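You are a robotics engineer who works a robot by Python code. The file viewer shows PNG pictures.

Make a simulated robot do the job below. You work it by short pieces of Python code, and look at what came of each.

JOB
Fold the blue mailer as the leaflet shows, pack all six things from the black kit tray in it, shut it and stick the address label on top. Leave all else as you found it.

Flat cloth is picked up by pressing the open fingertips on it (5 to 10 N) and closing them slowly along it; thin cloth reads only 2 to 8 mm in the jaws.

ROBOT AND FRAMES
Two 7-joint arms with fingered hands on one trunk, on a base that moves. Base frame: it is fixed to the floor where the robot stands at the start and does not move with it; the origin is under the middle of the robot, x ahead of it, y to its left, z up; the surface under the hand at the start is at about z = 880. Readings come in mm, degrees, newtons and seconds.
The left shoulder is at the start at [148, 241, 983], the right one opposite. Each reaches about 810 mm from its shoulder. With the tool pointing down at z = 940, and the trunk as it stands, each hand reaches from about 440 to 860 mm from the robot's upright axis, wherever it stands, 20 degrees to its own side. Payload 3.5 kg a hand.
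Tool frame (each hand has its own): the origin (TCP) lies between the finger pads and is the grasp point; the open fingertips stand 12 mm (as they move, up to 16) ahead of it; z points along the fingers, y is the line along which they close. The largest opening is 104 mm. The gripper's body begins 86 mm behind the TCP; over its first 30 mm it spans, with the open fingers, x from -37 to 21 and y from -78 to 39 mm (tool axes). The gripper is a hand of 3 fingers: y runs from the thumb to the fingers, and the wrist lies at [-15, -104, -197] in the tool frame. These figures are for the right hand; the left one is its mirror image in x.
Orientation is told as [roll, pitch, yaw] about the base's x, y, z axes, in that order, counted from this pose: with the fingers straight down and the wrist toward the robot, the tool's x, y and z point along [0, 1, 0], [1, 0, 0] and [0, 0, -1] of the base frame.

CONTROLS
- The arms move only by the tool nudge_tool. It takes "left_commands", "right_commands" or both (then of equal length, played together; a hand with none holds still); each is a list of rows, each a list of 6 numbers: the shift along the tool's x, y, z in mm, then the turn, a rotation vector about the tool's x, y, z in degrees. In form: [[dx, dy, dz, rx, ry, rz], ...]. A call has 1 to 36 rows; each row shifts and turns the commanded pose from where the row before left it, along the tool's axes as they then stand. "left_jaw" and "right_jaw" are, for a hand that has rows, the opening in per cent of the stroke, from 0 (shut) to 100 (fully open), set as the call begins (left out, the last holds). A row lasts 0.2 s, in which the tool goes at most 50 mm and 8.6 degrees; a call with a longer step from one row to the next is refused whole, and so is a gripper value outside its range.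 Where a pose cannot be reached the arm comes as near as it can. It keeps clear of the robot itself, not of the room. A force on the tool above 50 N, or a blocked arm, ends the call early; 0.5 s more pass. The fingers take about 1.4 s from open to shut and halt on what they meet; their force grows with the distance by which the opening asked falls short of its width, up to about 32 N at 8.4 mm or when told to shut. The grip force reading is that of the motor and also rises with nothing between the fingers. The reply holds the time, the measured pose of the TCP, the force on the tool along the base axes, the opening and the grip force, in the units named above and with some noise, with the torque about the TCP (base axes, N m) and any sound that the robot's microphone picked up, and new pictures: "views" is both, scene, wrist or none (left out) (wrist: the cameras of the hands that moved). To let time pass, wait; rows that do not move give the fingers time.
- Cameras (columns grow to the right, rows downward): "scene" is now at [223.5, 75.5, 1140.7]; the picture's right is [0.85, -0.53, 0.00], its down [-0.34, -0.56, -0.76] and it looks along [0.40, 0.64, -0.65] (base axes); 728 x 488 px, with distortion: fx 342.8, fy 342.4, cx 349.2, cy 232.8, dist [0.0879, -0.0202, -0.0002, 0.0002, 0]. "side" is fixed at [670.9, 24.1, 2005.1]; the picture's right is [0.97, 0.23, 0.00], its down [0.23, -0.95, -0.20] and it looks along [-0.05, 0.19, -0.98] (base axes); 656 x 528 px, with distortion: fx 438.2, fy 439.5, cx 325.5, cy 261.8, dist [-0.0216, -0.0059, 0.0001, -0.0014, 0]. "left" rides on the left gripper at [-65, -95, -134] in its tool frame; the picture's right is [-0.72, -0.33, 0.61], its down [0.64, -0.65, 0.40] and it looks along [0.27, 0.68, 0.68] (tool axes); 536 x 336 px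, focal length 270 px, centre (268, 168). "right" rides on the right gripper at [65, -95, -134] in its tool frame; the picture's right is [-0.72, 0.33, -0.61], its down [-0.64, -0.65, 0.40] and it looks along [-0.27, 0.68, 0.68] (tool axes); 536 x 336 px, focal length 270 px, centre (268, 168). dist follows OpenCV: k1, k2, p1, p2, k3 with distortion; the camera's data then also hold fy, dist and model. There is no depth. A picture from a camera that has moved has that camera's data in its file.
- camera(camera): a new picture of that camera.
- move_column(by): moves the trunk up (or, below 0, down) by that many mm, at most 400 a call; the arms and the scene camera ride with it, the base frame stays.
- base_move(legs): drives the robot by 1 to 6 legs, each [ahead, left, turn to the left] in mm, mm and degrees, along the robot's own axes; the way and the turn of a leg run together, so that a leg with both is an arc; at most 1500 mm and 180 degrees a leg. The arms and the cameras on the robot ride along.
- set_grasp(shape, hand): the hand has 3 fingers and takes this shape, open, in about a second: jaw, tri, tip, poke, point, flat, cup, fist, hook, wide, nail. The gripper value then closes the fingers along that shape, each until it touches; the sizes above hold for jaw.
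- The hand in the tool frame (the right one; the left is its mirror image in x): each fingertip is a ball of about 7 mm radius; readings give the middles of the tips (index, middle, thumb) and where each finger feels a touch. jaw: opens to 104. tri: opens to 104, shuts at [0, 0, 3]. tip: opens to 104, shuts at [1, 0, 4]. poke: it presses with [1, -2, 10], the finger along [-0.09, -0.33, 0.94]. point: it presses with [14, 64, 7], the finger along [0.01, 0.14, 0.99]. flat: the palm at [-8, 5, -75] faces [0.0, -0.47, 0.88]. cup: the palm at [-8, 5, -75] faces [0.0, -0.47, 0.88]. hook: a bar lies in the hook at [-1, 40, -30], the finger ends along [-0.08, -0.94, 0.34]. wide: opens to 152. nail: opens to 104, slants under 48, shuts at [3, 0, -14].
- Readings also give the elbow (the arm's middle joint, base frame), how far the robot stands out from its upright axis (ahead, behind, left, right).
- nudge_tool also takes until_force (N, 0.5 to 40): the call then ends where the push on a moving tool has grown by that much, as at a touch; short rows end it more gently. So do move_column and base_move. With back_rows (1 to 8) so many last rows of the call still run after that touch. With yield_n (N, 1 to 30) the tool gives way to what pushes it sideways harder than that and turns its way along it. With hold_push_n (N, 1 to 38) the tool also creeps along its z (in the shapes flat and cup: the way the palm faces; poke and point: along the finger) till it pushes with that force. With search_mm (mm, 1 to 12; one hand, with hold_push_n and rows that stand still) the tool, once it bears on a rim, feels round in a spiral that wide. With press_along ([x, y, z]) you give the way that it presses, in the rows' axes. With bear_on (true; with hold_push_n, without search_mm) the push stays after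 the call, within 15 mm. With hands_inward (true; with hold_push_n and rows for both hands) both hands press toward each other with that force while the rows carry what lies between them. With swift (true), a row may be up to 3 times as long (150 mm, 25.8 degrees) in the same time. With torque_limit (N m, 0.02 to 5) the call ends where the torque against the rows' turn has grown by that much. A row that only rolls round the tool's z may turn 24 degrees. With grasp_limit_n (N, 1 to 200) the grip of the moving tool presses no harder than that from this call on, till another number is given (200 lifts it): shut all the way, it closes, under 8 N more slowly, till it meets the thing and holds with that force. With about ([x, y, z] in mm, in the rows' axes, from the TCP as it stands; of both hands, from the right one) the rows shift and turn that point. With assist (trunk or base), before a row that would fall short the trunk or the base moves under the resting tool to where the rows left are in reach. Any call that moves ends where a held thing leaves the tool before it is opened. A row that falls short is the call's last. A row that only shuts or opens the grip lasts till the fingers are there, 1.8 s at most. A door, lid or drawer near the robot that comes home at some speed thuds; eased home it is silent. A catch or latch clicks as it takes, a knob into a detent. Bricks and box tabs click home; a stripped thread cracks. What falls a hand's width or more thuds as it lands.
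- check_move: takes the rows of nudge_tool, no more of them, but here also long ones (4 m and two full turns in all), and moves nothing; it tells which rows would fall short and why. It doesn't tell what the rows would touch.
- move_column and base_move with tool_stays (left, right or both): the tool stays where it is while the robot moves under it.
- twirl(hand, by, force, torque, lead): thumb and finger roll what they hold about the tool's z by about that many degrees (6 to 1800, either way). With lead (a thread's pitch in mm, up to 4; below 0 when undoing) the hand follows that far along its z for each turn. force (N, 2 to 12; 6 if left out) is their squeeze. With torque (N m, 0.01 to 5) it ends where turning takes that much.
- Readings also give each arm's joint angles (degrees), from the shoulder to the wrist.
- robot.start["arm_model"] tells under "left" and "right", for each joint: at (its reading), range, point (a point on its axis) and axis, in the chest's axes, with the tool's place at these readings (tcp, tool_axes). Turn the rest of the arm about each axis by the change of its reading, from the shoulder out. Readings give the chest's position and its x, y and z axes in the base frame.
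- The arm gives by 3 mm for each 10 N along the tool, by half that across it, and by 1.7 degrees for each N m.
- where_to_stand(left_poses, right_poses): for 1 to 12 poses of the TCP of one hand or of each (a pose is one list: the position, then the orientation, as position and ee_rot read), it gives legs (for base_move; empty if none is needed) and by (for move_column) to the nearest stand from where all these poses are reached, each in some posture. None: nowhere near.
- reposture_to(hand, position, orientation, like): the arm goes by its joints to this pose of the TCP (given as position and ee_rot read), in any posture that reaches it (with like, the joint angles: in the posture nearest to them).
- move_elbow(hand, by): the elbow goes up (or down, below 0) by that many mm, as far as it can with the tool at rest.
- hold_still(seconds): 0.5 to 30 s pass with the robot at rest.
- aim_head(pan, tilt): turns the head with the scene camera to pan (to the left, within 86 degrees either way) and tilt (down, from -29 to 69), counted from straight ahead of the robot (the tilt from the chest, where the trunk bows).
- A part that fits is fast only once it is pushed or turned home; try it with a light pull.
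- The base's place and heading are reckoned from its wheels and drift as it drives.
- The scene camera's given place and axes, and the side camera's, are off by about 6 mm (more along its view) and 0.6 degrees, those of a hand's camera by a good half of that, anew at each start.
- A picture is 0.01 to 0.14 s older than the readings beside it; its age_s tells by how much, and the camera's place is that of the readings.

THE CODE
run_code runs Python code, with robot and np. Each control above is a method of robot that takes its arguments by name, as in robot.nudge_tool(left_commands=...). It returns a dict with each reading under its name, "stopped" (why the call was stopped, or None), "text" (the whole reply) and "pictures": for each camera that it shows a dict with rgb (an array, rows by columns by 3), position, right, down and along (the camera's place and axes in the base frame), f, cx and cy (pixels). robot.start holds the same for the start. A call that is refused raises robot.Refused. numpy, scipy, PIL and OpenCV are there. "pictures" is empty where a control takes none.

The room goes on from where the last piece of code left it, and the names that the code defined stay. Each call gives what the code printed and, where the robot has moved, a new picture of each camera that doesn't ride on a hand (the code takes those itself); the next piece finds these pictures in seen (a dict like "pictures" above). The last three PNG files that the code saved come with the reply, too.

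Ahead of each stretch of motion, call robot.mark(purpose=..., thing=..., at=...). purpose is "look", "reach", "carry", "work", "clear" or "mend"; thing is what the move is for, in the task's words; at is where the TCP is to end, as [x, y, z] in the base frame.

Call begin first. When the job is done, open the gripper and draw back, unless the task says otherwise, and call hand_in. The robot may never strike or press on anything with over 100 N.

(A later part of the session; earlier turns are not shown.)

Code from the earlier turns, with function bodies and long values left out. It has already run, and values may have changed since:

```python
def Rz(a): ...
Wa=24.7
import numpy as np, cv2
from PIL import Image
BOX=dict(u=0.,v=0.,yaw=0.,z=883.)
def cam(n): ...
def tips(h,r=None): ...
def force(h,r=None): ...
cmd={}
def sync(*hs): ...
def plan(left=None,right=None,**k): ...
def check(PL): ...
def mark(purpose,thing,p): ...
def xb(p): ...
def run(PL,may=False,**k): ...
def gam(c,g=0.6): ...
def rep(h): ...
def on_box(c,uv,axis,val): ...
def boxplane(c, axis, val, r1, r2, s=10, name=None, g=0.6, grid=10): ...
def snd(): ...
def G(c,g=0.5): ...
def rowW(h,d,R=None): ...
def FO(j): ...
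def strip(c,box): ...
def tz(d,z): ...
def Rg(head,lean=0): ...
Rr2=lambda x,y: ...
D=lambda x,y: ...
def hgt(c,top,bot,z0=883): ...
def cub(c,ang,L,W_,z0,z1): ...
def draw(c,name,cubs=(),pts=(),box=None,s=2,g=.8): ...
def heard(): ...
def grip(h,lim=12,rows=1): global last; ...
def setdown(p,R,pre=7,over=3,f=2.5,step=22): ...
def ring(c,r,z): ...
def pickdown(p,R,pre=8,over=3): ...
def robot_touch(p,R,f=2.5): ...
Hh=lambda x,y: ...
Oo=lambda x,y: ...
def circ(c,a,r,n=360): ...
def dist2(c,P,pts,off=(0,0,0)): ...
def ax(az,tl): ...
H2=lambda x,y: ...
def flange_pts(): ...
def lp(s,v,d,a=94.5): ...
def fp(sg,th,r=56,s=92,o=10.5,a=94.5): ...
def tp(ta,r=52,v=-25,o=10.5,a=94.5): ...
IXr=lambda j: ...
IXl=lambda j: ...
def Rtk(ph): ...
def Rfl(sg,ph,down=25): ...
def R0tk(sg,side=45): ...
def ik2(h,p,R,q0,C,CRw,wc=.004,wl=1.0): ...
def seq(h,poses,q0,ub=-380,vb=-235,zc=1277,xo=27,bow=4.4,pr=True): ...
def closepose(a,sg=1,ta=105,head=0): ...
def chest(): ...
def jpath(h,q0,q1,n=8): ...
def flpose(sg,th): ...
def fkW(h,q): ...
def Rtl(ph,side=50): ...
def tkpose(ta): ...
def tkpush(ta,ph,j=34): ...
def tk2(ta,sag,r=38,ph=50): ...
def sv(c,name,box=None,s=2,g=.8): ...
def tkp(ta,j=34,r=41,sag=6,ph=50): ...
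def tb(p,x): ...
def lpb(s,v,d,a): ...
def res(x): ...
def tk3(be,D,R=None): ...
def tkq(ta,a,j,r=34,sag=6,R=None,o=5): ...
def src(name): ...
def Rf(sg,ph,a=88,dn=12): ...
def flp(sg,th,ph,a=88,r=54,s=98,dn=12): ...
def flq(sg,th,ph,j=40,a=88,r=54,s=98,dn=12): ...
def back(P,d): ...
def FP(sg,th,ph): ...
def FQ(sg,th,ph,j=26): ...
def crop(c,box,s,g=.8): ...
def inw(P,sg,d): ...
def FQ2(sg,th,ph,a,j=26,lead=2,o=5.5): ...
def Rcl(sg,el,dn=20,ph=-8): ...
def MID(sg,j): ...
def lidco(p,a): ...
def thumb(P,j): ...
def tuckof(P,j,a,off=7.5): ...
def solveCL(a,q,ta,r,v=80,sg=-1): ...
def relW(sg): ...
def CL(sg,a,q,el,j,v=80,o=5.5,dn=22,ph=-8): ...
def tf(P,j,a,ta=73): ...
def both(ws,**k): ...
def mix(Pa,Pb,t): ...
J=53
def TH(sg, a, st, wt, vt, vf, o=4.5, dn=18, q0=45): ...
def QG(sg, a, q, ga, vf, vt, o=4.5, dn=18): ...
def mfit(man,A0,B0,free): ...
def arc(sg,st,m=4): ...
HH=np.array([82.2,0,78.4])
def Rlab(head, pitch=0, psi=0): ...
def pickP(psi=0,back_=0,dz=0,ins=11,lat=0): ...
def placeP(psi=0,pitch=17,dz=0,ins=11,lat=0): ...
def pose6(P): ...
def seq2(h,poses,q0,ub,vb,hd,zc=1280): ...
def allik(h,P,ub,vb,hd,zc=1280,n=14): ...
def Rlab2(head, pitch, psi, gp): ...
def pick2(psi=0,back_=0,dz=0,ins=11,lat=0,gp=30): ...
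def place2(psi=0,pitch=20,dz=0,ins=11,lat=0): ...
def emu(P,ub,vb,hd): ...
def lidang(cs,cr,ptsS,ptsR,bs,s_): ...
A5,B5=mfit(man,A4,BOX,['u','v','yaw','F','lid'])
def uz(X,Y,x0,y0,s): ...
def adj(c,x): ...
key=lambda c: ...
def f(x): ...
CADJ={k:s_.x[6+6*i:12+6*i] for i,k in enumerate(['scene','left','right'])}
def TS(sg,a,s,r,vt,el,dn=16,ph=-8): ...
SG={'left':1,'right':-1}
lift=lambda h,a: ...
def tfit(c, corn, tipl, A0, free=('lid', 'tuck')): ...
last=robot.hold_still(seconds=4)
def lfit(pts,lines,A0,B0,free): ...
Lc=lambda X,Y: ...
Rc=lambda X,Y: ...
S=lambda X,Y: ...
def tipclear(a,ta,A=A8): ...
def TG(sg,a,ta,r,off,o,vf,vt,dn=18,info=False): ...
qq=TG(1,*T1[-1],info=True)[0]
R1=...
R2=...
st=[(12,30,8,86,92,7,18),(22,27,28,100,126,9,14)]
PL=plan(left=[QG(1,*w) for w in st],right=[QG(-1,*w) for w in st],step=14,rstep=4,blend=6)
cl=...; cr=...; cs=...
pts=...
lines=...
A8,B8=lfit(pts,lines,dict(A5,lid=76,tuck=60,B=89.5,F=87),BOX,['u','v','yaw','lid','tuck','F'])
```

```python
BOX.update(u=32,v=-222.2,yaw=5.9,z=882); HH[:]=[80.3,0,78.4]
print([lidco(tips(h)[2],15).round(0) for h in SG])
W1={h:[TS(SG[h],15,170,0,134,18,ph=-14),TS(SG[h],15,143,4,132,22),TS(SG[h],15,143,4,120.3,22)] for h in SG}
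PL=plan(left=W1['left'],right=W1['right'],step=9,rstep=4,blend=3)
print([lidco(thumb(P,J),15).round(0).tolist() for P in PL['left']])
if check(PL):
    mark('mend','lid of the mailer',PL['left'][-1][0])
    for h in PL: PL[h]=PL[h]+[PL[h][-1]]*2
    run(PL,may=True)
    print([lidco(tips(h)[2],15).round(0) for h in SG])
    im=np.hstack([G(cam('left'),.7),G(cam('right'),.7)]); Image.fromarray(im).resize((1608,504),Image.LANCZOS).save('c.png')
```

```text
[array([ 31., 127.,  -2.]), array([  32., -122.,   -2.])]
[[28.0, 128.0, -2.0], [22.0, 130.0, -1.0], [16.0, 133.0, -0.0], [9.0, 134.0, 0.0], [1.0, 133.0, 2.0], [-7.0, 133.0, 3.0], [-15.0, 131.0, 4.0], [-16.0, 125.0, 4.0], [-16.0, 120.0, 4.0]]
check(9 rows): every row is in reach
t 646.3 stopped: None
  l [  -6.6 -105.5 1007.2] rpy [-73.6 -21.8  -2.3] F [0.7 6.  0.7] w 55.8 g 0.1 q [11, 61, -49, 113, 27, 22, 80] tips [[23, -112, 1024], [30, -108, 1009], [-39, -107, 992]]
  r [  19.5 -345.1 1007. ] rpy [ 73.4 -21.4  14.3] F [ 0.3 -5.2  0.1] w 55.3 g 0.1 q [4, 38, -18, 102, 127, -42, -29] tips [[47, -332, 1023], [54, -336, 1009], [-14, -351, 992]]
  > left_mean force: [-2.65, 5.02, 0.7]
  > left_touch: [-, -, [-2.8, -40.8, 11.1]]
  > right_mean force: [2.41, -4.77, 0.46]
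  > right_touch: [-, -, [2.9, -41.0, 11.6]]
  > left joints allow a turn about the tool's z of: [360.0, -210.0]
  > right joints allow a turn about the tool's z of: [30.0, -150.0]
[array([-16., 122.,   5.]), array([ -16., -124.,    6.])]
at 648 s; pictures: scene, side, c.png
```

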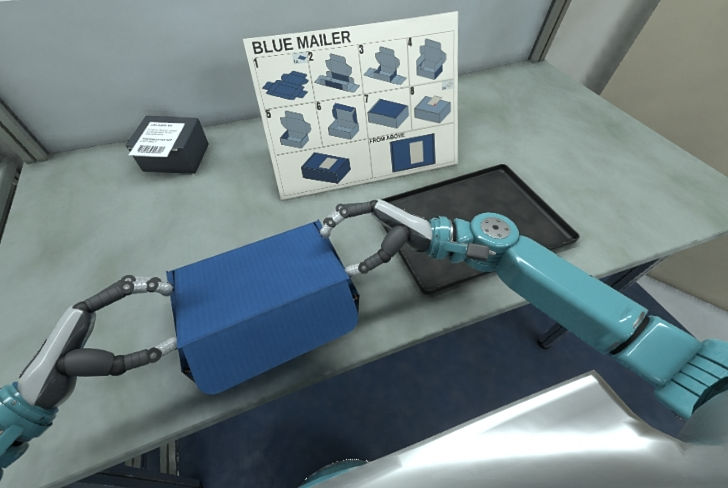

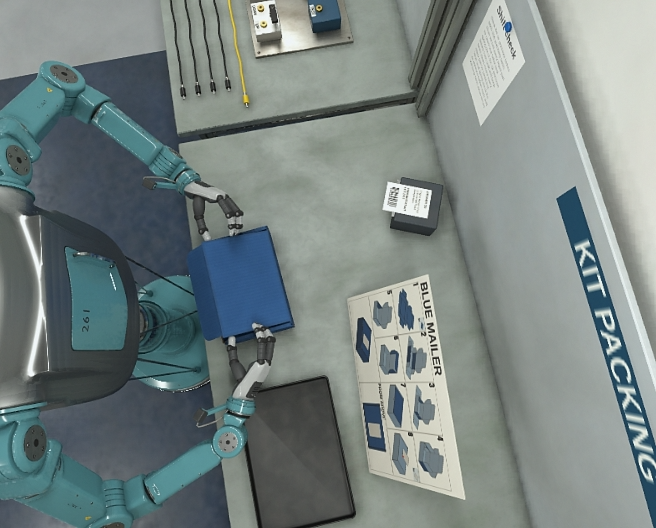

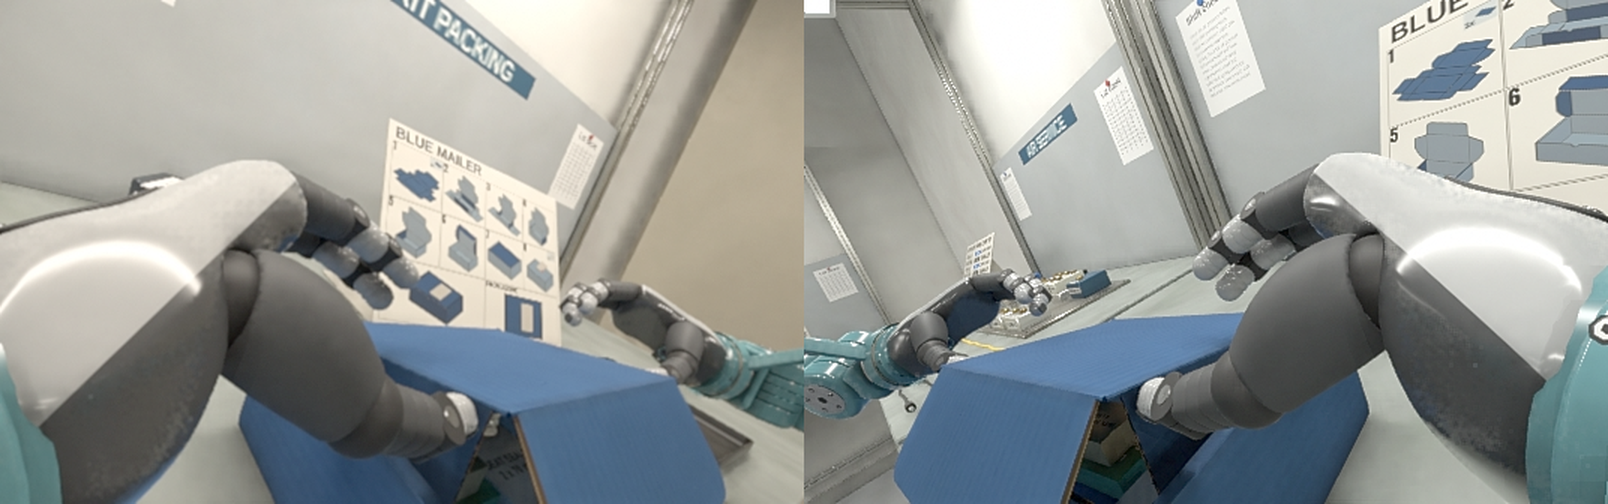

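```python
Wl={h:[TS(SG[h],a,143,4,120,22) for a in np.linspace(15,54,9)] for h in SG}
PL=plan(left=Wl['left'],right=Wl['right'],step=12,rstep=4)
W3={h:[TS(SG[h],53.5,143,4,131,22),TS(SG[h],47,175,16,133,17),TG(SG[h],42,56,50,17,14,114,126)] for h in SG}
ok=check(plan(left=Wl['left']+W3['left'],right=Wl['right']+W3['right'],step=12,rstep=4))
if ok:
    mark('mend','lid of the mailer',Wl['left'][-1][0])
    for h in PL: PL[h]=PL[h]+[PL[h][-1]]*12
    run(PL,may=True); print(np.round(Rz(-Wa)@(np.array(last['left_mean force'])+last['right_mean force']),2))
    PL=plan(left=W3['left'],right=W3['right'],step=13,rstep=4,blend=5)
    print([(lidco(thumb(P,J),44).round(0).tolist(),lidco(P[0]+P[1]@MID(1,J),44).round(0).tolist()) for P in PL['left']])
    run(PL,may=True)
    cs=adj(cam('scene'),CADJ['scene']); cl=adj(cam('left'),CADJ['left']); cr=adj(cam('right'),CADJ['right'])
    sv(cs,'a.png',(100,150,420,410),4,.6); sv(cl,'b.png',(136,100,536,336),3,.6); sv(cr,'c.png',(0,100,400,336),3,.6)
```

```text
check(19 rows): every row is in reach
t 652.2 stopped: None
  l [  45.9 -101.8 1086.3] rpy [-73.6 -21.8  -2.2] F [-0.6  5.1  0.1] w 55.7 g 0.0 q [28, 66, -52, 117, 28, 14, 91] tips [[75, -109, 1103], [83, -104, 1088], [13, -103, 1072]]
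  r [  72.3 -338.4 1087.1] rpy [ 73.5 -21.4  14.2] F [ 0.4 -4.8  0.8] w 55.0 g 0.2 q [20, 42, -24, 104, 124, -37, -12] tips [[100, -325, 1103], [107, -329, 1089], [39, -344, 1073]]
  > left_mean force: [-2.47, 3.75, -0.04]
  > left_touch: [-, -, [-3.2, -38.2, 10.9]]
  > right_mean force: [2.01, -4.2, -0.21]
  > right_touch: [-, -, [2.3, -37.5, 10.9]]
  > left joints allow a turn about the tool's z of: [360.0, -200.0]
  > right joints allow a turn about the tool's z of: [20.0, -150.0]
[-0.61 -0.22 -0.25]
[([-17.0, 126.0, -20.0], [-55.0, 118.0, -79.0]), ([-11.0, 131.0, -15.0], [-50.0, 123.0, -74.0]), ([-2.0, 132.0, -8.0], [-42.0, 124.0, -66.0]), ([8.0, 132.0, -1.0], [-34.0, 124.0, -57.0]), ([17.0, 133.0, 7.0], [-26.0, 124.0, -49.0]), ([24.0, 131.0, 16.0], [-22.0, 122.0, -38.0]), ([30.0, 129.0, 25.0], [-17.0, 119.0, -26.0]), ([37.0, 127.0, 34.0], [-13.0, 116.0, -15.0]), ([41.0, 126.0, 39.0], [-10.0, 114.0, -9.0])]
t 654.6 stopped: None
  l [ -34.7 -108.9 1075.8] rpy [-71.7  -8.   -5.4] F [ 0.5 -1.1  0.3] w 55.5 g 0.0 q [15, 76, -46, 133, 37, 5, 90] tips [[-2, -118, 1085], [2, -113, 1069], [-70, -108, 1070]]
  r [  -9.4 -346.5 1077.2] rpy [71.9 -7.7 16.9] F [ 0.6 -1.4  0. ] w 54.5 g 0.1 q [11, 59, -27, 121, 122, -29, 4] tips [[20, -331, 1086], [25, -336, 1070], [-44, -353, 1071]]
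  > left joints allow a turn about the tool's z of: [360.0, -190.0]
  > right joints allow a turn about the tool's z of: [10.0, -180.0]
at 655 s; pictures: scene, side, a.png, b.png, c.png
```

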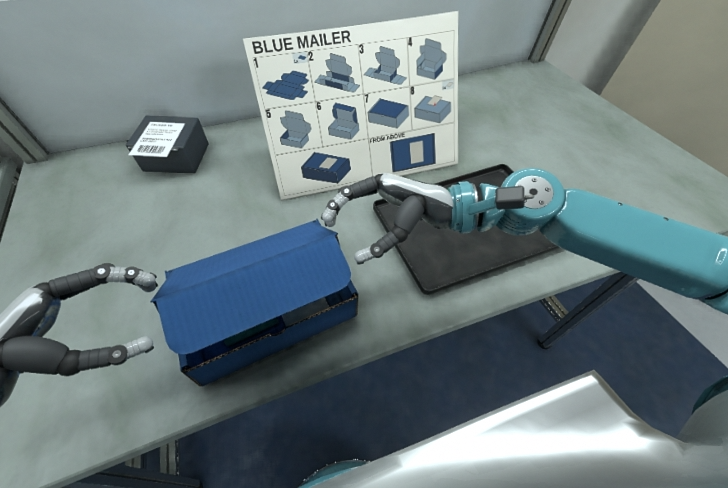

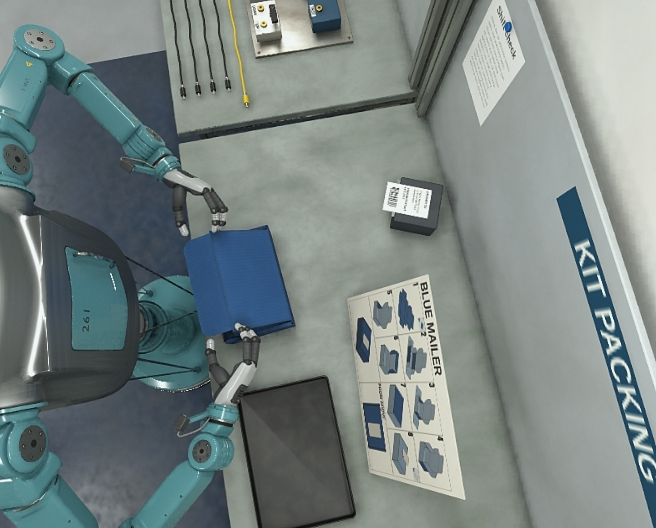

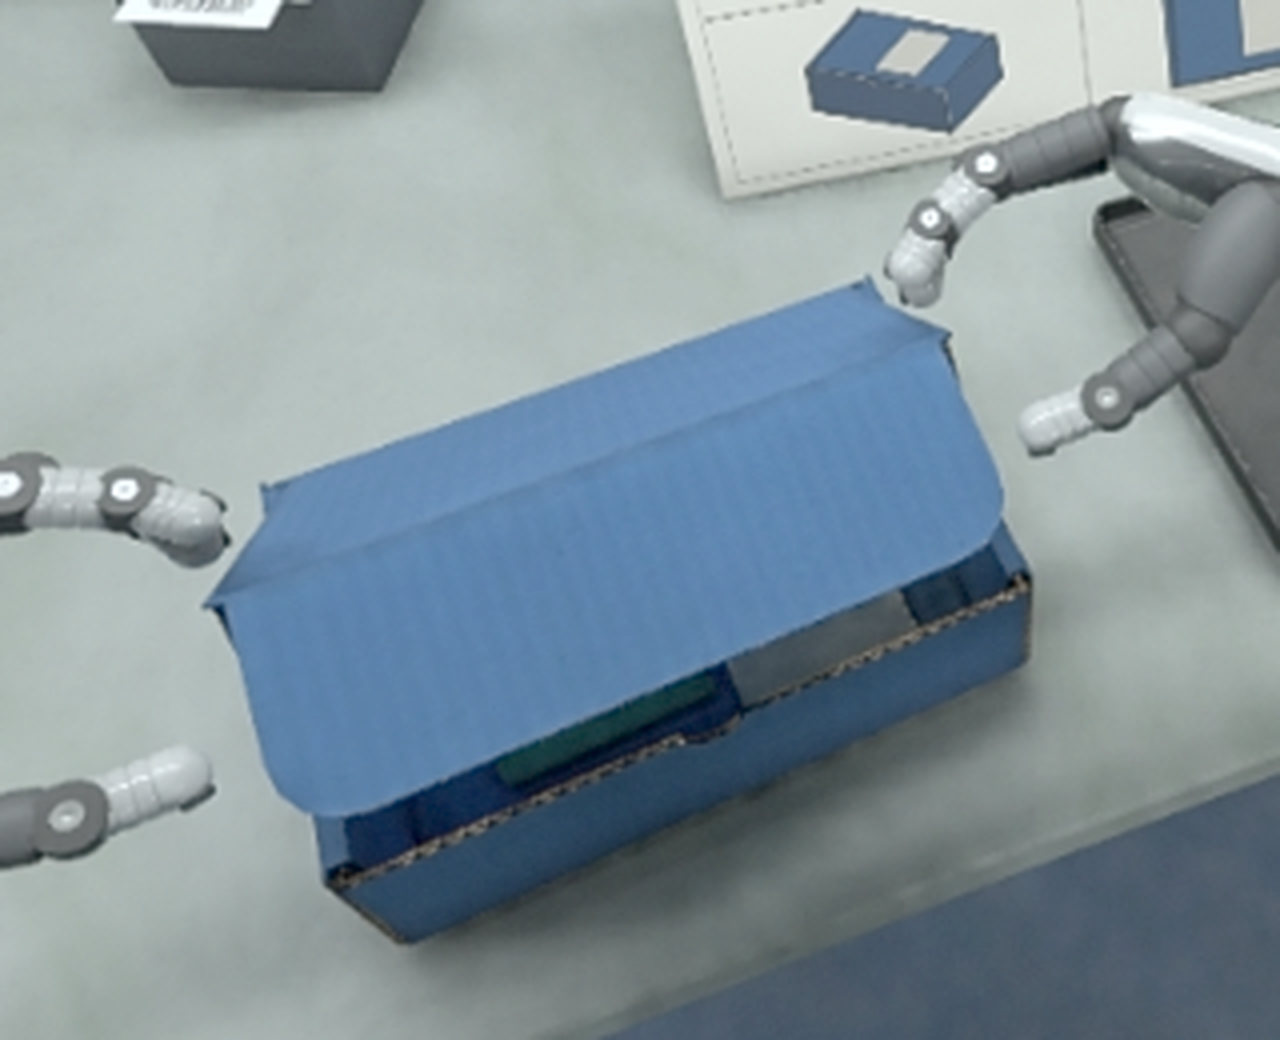

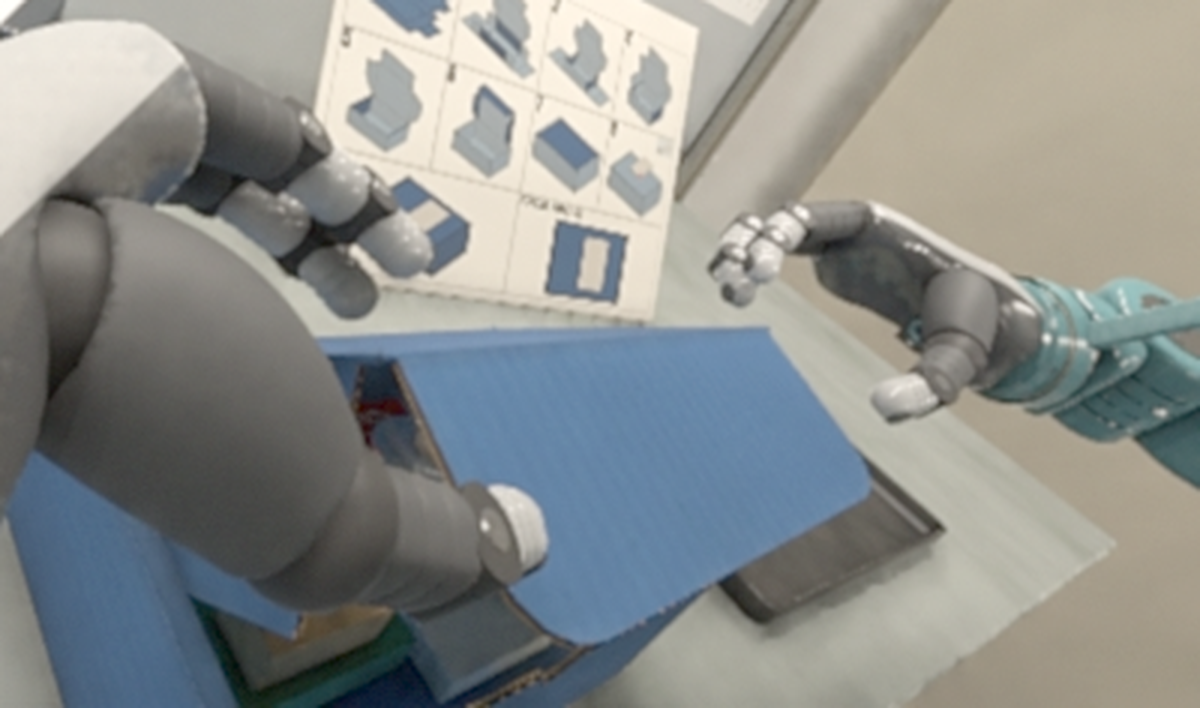

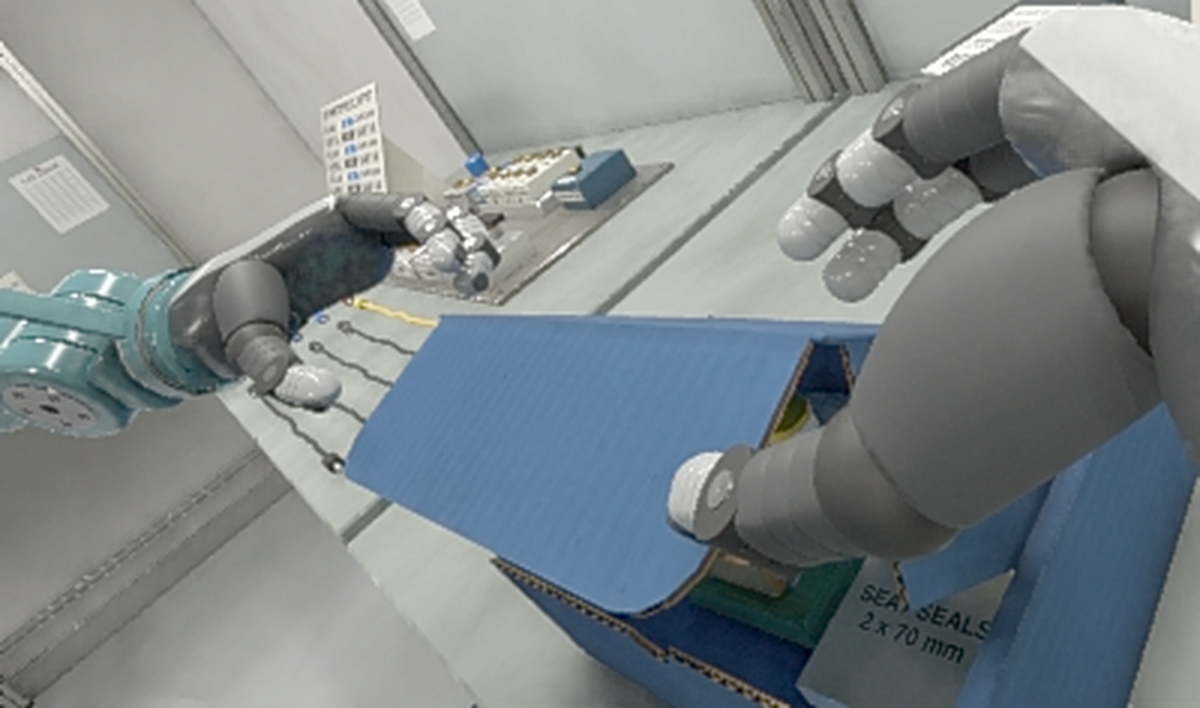

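```python
pts=[(cs,'SL',(81,203),S(262,484)),(cs,'SR',(81,-203),S(870,275)),(cs,'lid',(318,114),S(203,605)),(cs,'lid',(318,-114),S(950,333)),(cs,'F',(-159.5,122),S(337,886)),(cs,'F',(-159.5,-122),S(1024,586)),(cs,'F',(-81,122),S(403,942)),(cs,'F',(-81,-122),S(1024,663)),
(cl,'tuck',(318,110),Lc(396,362)),(cr,'tuck',(318,-110),Rc(812,342)),(cl,'tuck',(318,-110),Lc(766,328)),(cr,'tuck',(318,110),Rc(441,317)),(cr,'F',(-159.5,122),Rc(494,560))]
lines=[(cs,'tuck',(390,90),(390,-90),[S(390,804),S(940,569)]),(cl,'tuck',(318,110),(375,110),[Lc(450,478)]),(cr,'tuck',(318,-110),(375,-110),[Rc(765,443)]),
(cl,'tuck',(390,90),(390,-90),[Lc(640,624),Lc(850,506)]),(cr,'tuck',(390,90),(390,-90),[Rc(590,602),Rc(365,487)]),
(cr,'F',(-159.5,122),(-159.5,-122),[Rc(600,616),Rc(770,703)])]
A8,B8=lfit(pts,lines,dict(A5,lid=51,tuck=58,B=90),BOX,['u','v','yaw','lid','tuck','F'])
A9,B9=lfit(pts,lines,A8,B8,['u','v','yaw','lid','tuck','F','B','z'])
```

```text
a=40.5 {'u': 33.7, 'v': -220.7, 'yaw': 6.1, 'lid': 49.5, 'tuck': 57.2, 'F': 86.3} [ 0.2  0.2 -1.1  0.2  1.2  0.2  0.1 -0.2  0.6  0.3  1.  -0.5  3.3 -0.3
 -1.3  0.2 -0.1 -1.4 -1.1 -0.4 -0.7  0.2  1.1  0.8 -1.4 -0.5  0.3  0.2
  0.1  0.5 -1.  -0.5  1.7  1.8 -0.2 -0.1]
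a=40.7 {'u': 33.9, 'v': -220.7, 'yaw': 6.1, 'lid': 48.8, 'tuck': 57.2, 'F': 86.3, 'B': 90.4, 'z': 881.4} [ 0.3  0.3 -1.1  0.3  1.2  0.2  0.1 -0.2  0.8  0.3  0.9 -0.4  3.4 -0.3
 -1.3  0.2 -0.2 -1.4 -1.  -0.4 -0.8  0.2  1.2  0.9 -1.1 -0.3  0.2  0.2
  0.1  0.5 -1.  -0.6  1.7  1.8 -0.3 -0.2]
at 655 s; pictures: none, as the robot has not moved
```

```python
BOX.update(u=33.8,v=-220.7,yaw=6.1,z=882); HH[:]=[80.7,0,78.5]
Ta=[(40.6,57,53,15,13,88,92),(40,61,53,9,13,85,89)]
Tb=[(40.-4*t,61+29*t,53,8.7,13-2*t,84,88) for t in np.arange(1,12)/11]
PL=plan(left=[TG(1,*w) for w in Ta],right=[TG(-1,*w) for w in Ta],step=13,rstep=4,blend=4,ease=False)
for h in PL: PL[h]+= [TG(SG[h],*w) for w in Tb]+[TG(SG[h],*Tb[-1])]*3
mf=lambda h:Rz(-Wa)@np.array(last[h+'_mean force'])
if check(PL):
    mark('mend','tuck of the mailer',PL['left'][-1][0])
    run(PL,may=True); print((mf('left')+mf('right')).round(2),[lidco(tips(h)[2],36).round(1) for h in SG])
    cs=adj(cam('scene'),CADJ['scene']); cl=adj(cam('left'),CADJ['left']); cr=adj(cam('right'),CADJ['right'])
    sv(cs,'a.png',(100,150,420,410),4,.6); sv(cl,'b.png',(136,100,536,336),3,.6); sv(cr,'c.png',(0,100,400,336),3,.6)
```

```text
check(19 rows): every row is in reach
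t 658.6 stopped: None
  l [ -33.3 -140.1 1038.3] rpy [-72.  -37.4   0.5] F [-1.3  0.3  0. ] w 55.6 g 0.1 q [-6, 51, -33, 122, 17, 19, 66] tips [[-9, -146, 1063], [2, -141, 1050], [-61, -143, 1016]]
  r [ -14.1 -314.  1038.1] rpy [ 71.4 -37.2  11.5] F [-0.9 -0.  -0.4] w 54.9 g 0.0 q [-6, 29, -12, 113, 124, -40, -43] tips [[8, -303, 1062], [20, -307, 1050], [-42, -317, 1014]]
  > left_mean force: [-0.4, -0.3, 0.73]
  > left_touch: [-, -, [6.3, -33.8, 4.8]]
  > right_mean force: [-0.32, -0.67, 0.59]
  > right_touch: [-, -, [-6.5, -33.9, 4.2]]
  > left joints allow a turn about the tool's z of: [260.0, -60.0]
  > right joints allow a turn about the tool's z of: [30.0, -160.0]
[-1.06 -0.58  1.32] [array([ 9.1, 87.4, 53.7]), array([  7.3, -87.7,  54.1])]
at 660 s; pictures: scene, side, a.png, b.png, c.png
```

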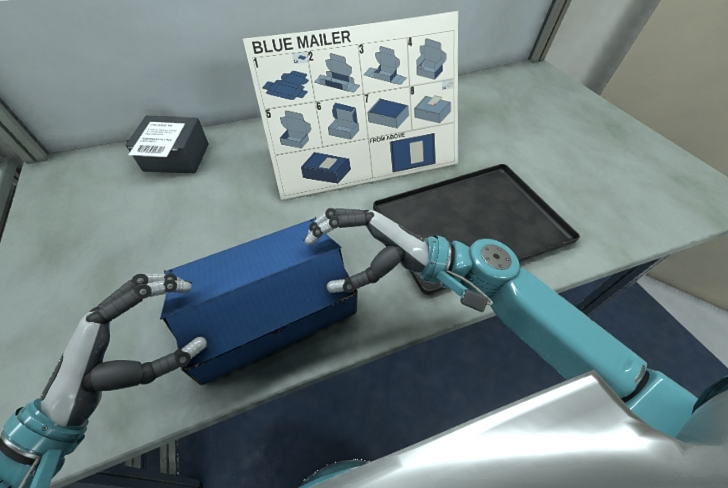

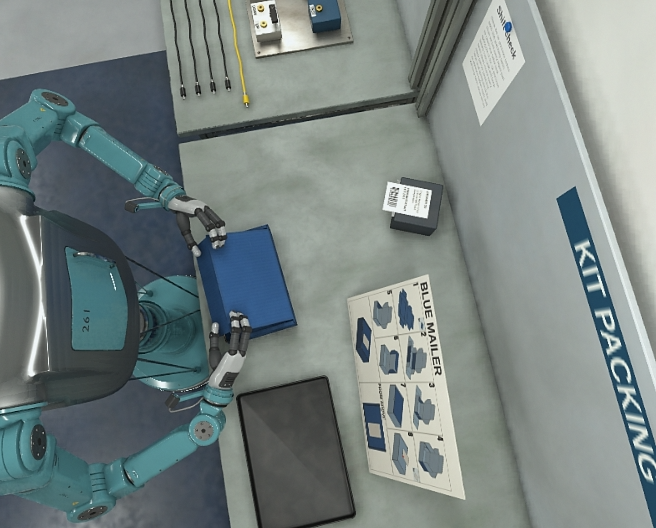

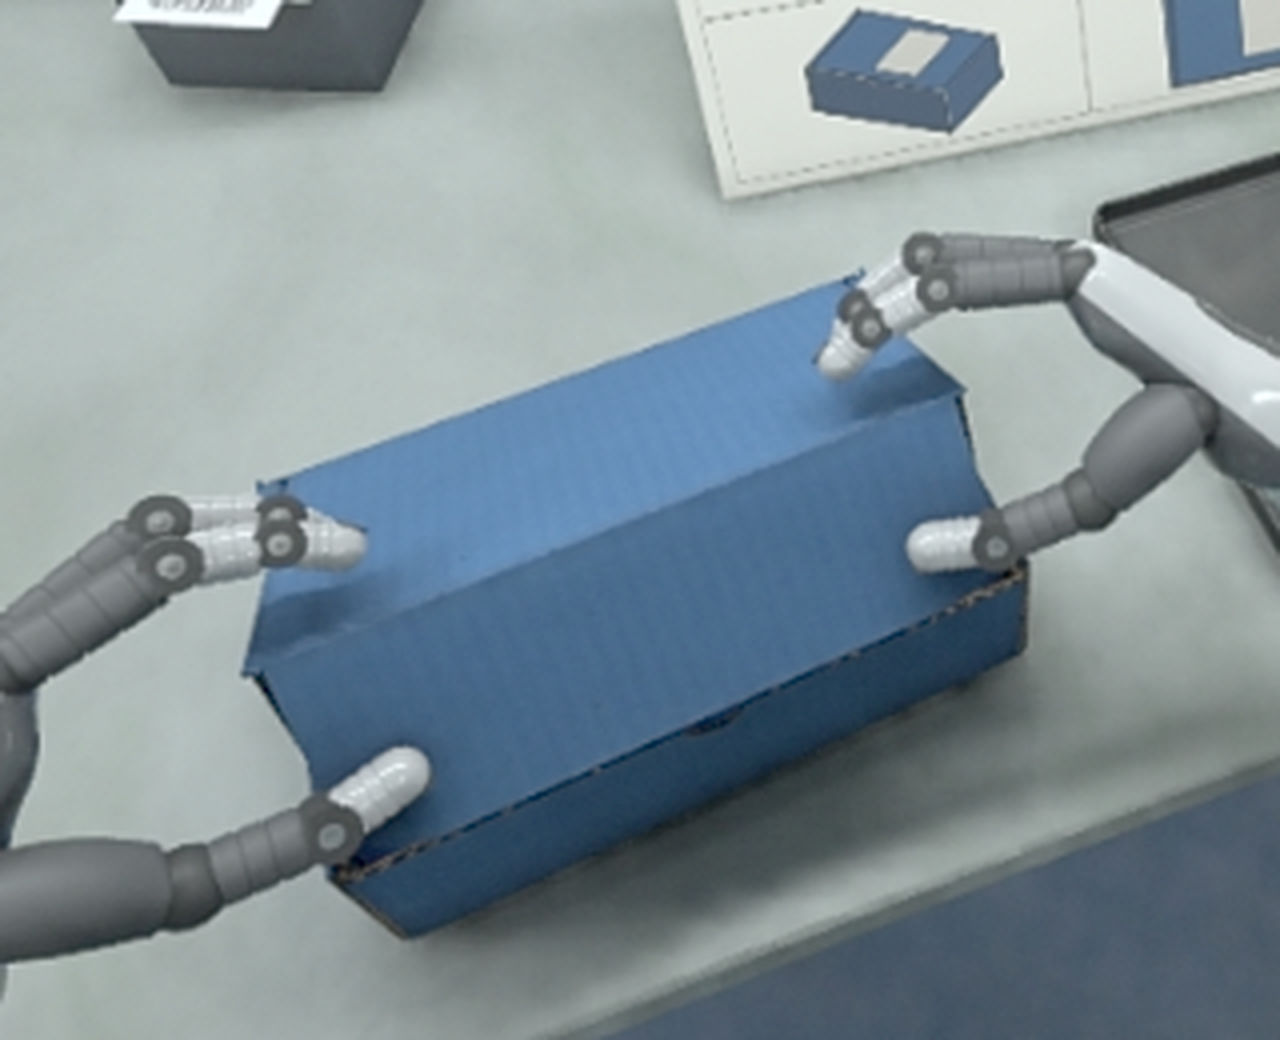

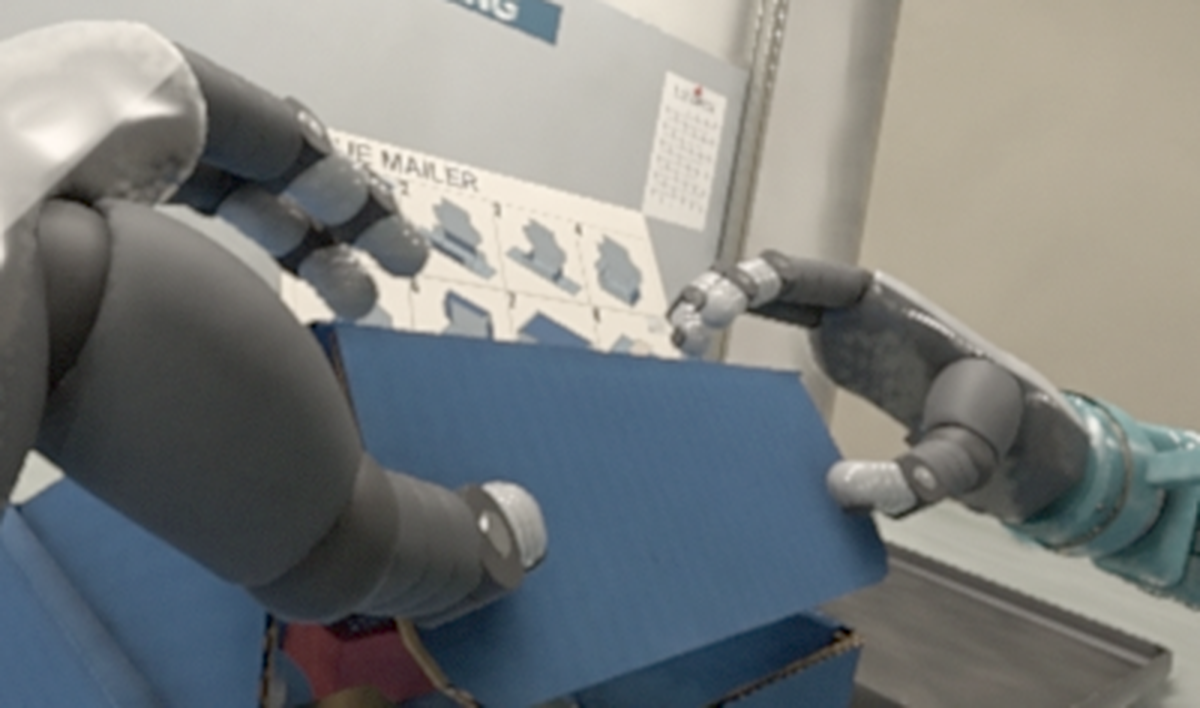

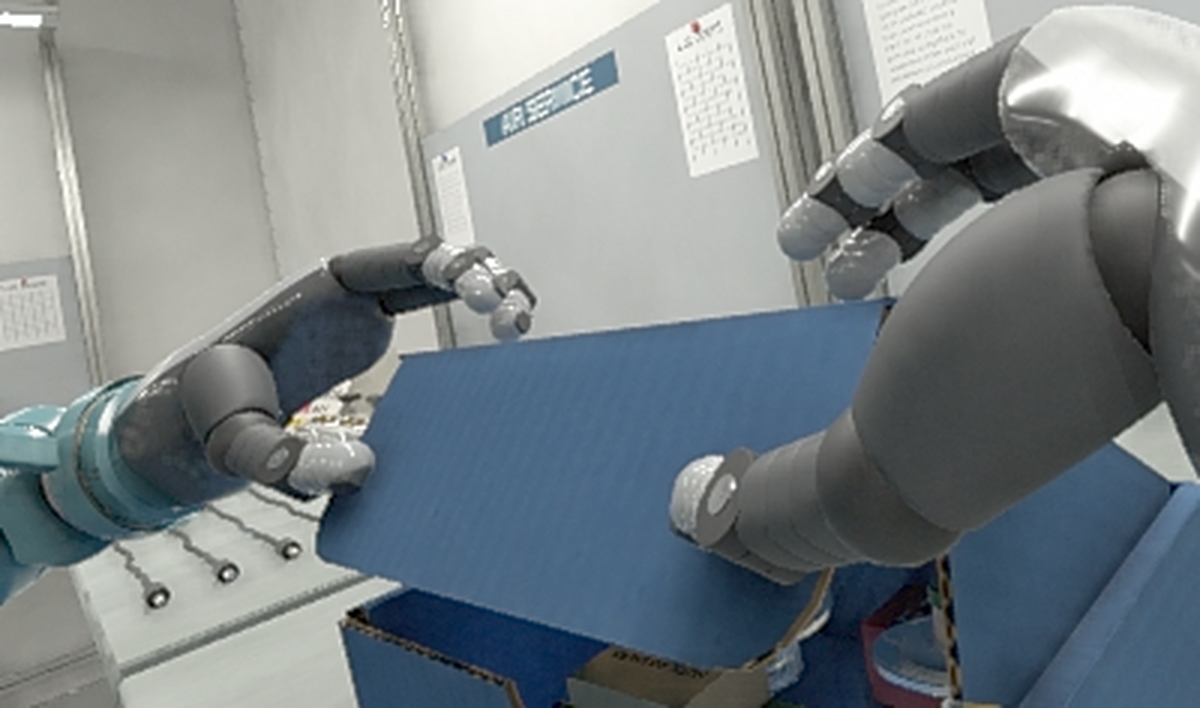

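```python
pts=[(cs,'SL',(81,203),S(257,482)),(cs,'SR',(81,-203),S(863,268)),(cs,'lid',(318,114),S(244,673)),(cs,'lid',(318,-114),S(966,390)),(cs,'F',(-159.5,122),S(340,880)),(cs,'F',(-159.5,-122),S(1020,574)),(cs,'F',(-81,122),S(405,938)),(cs,'F',(-81,-122),S(1021,652)),
(cl,'tuck',(318,110),Lc(332,325)),(cr,'tuck',(318,-110),Rc(888,301)),(cl,'tuck',(318,-110),Lc(798,374)),(cr,'tuck',(318,110),Rc(401,356)),(cr,'F',(-159.5,122),Rc(343,624)),(cl,'F',(-159.5,-122),Lc(859,640))]
lines=[(cl,'tuck',(390,90),(390,-90),[Lc(560,694),Lc(860,588)]),(cr,'tuck',(390,90),(390,-90),[Rc(690,664),Rc(345,568)]),
(cr,'F',(-159.5,122),(-159.5,-122),[Rc(500,682)]),(cl,'F',(-159.5,122),(-159.5,-122),[Lc(730,699)])]
A8,B8=lfit(pts,lines,dict(A5,lid=56,tuck=86,B=90),BOX,['u','v','yaw','lid','tuck','F'])
A9,B9=lfit(pts,lines,A8,B8,['u','v','yaw','lid','tuck','F','B','z'])
def setbox(A_,B_):
    BOX.update({k:float(B_[k]) for k in ('u','v','yaw','z')}); b=np.radians(A_['B']); HH[:]=[81+78.5*np.cos(b),0,78.5*np.sin(b)]; return 180-A_['B']-A_['lid']
for A_,B_ in ((A8,B8),(A9,B9)):
    a_=setbox(A_,B_); t=np.radians(A_['tuck'])
    for h in SG:
        al,v_,d_=lidco(tips(h)[2],a_); print(h,'r',round(al*np.cos(t)+d_*np.sin(t),1),'off',round(al*np.sin(t)-d_*np.cos(t),1),'v',round(v_),'finger',lidco(tips(h)[1],a_).round(1))
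    print(tipclear(a_,A_['tuck'],A_))
```

```text
a=32.5 {'u': 35.3, 'v': -220.3, 'yaw': 6.8, 'lid': 57.5, 'tuck': 89.8, 'F': 87.3} [ 0.5  1.  -0.8  0.9 -0.4 -0.5 -0.3 -1.3  0.5  0.3  1.1 -0.3  3.4  0.4
 -0.9  1.   0.1 -0.1 -0.5  0.6 -0.5 -0.5  1.9  0.7 -0.4 -1.   1.  -0.8
 -0.6  0.   0.6  0.6 -0.3 -0.4]
a=32.9 {'u': 37.0, 'v': -219.9, 'yaw': 6.9, 'lid': 54.9, 'tuck': 91.3, 'F': 86.4, 'B': 92.2, 'z': 881.2} [ 0.3  0.4 -1.3  0.5 -0.6 -0.1 -0.3 -1.1  0.5  0.3  0.8 -0.3  3.3 -0.6
 -1.5  0.3  0.4 -0.2 -1.2  0.4 -0.1 -0.6  1.2  0.7  0.1 -0.4  0.2 -0.3
 -0.6 -0.   0.6  0.7  0.1 -0.1]
left r 43.8 off 12.5 v 88 finger [-22.   83.1 -19.3]
right r 45.5 off 12.6 v -87 finger [-20.4 -84.4 -17.8]
(np.float64(-8.8), np.float64(24.6))
left r 43.4 off 12.7 v 88 finger [-22.5  82.9 -19.6]
right r 45.2 off 13.0 v -87 finger [-20.7 -84.6 -18. ]
(np.float64(-8.2), np.float64(24.8))
at 660 s; pictures: none, as the robot has not moved
```

```python
BOX.update(u=36.1,v=-220.1,yaw=6.85,z=881.7); HH[:]=[79.6,0,78.5]
print([lidco(thumb(cmd[h],J),32.7).round(1) for h in SG],[tipclear(a,107,dict(F=86.8)) for a in (29,27,26,25)])
R1=[(32.2,96,44.5,12.6,15.5,84,88),(31,102,44.5,12.6,12,84,88),(29,107,44.5,12.6,9,84,88),(26,108,44.5,12.6,7.5,84,88),(22.5,106,44.5,12.6,7,84,88)]
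qq=TG(1,*R1[-1],info=True)[0]; print(qq,[TG(1,*w,info=True).round(0) for w in R1])
R2=[(19,qq,41,84,88,7),(15,qq,31,84,88,7),(11.5,qq,22,84,88,7),(9,qq,16,84,88,7)]
PL={h:[TG(SG[h],*w) for w in R1]+[QG(SG[h],*w) for w in R2] for h in SG}
print([xb(thumb(P,J))[[0,2]].round(0).tolist() for P in [cmd['left']]+PL['left']])
if check(PL):
    mark('work','tuck into the front wall',PL['left'][-1][0])
    r=run(PL,may=True)
    cs=adj(cam('scene'),CADJ['scene']); cl=adj(cam('left'),CADJ['left']); cr=adj(cam('right'),CADJ['right'])
    sv(cs,'a.png',(100,150,420,410),4,.6); sv(cl,'b.png',(136,100,536,336),3,.6); sv(cr,'c.png',(0,100,400,336),3,.6)
```

```text
[array([11.7, 88.8, 43.1]), array([ 13.7, -87.2,  44.3])] [(np.float64(8.8), np.float64(6.4)), (np.float64(8.3), np.float64(1.1)), (np.float64(8.2), np.float64(-1.6)), (np.float64(8.1), np.float64(-4.3))]
46.74125227808218 [array([28., 36., -5.]), array([37., 33., -5.]), array([45., 31., -5.]), array([48., 32., -5.]), array([47., 35., -5.])]
[[-87.0, 134.0], [-85.0, 129.0], [-83.0, 122.0], [-81.0, 114.0], [-82.0, 106.0], [-84.0, 96.0], [-89.0, 95.0], [-95.0, 95.0], [-98.0, 95.0], [-100.0, 94.0]]
check(9 rows): every row is in reach
t 661.9 stopped: None
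  l [ -41.1 -141.9  985.8] rpy [-71.9 -15.7   2. ] F [ 1.4 -0.6 -0.6] w 56.0 g 0.0 q [-7, 52, -36, 122, 25, 7, 73] tips [[-10, -147, 1000], [-6, -141, 984], [-76, -146, 975]]
  r [ -19.  -314.4  986.2] rpy [ 71.8 -15.7  11.7] F [0.5 0.9 0.9] w 55.0 g 0.1 q [-3, 39, -23, 112, 117, -30, -20] tips [[10, -302, 999], [18, -308, 985], [-52, -318, 976]]
  > left_touch: [-, [16.2, 31.6, 8.6], -]
  > right_touch: [-, [-15.7, 33.4, 9.6], -]
  > left joints allow a turn about the tool's z of: [360.0, -150.0]
  > right joints allow a turn about the tool's z of: [10.0, -170.0]
at 662 s; pictures: scene, side, a.png, b.png, c.png
```

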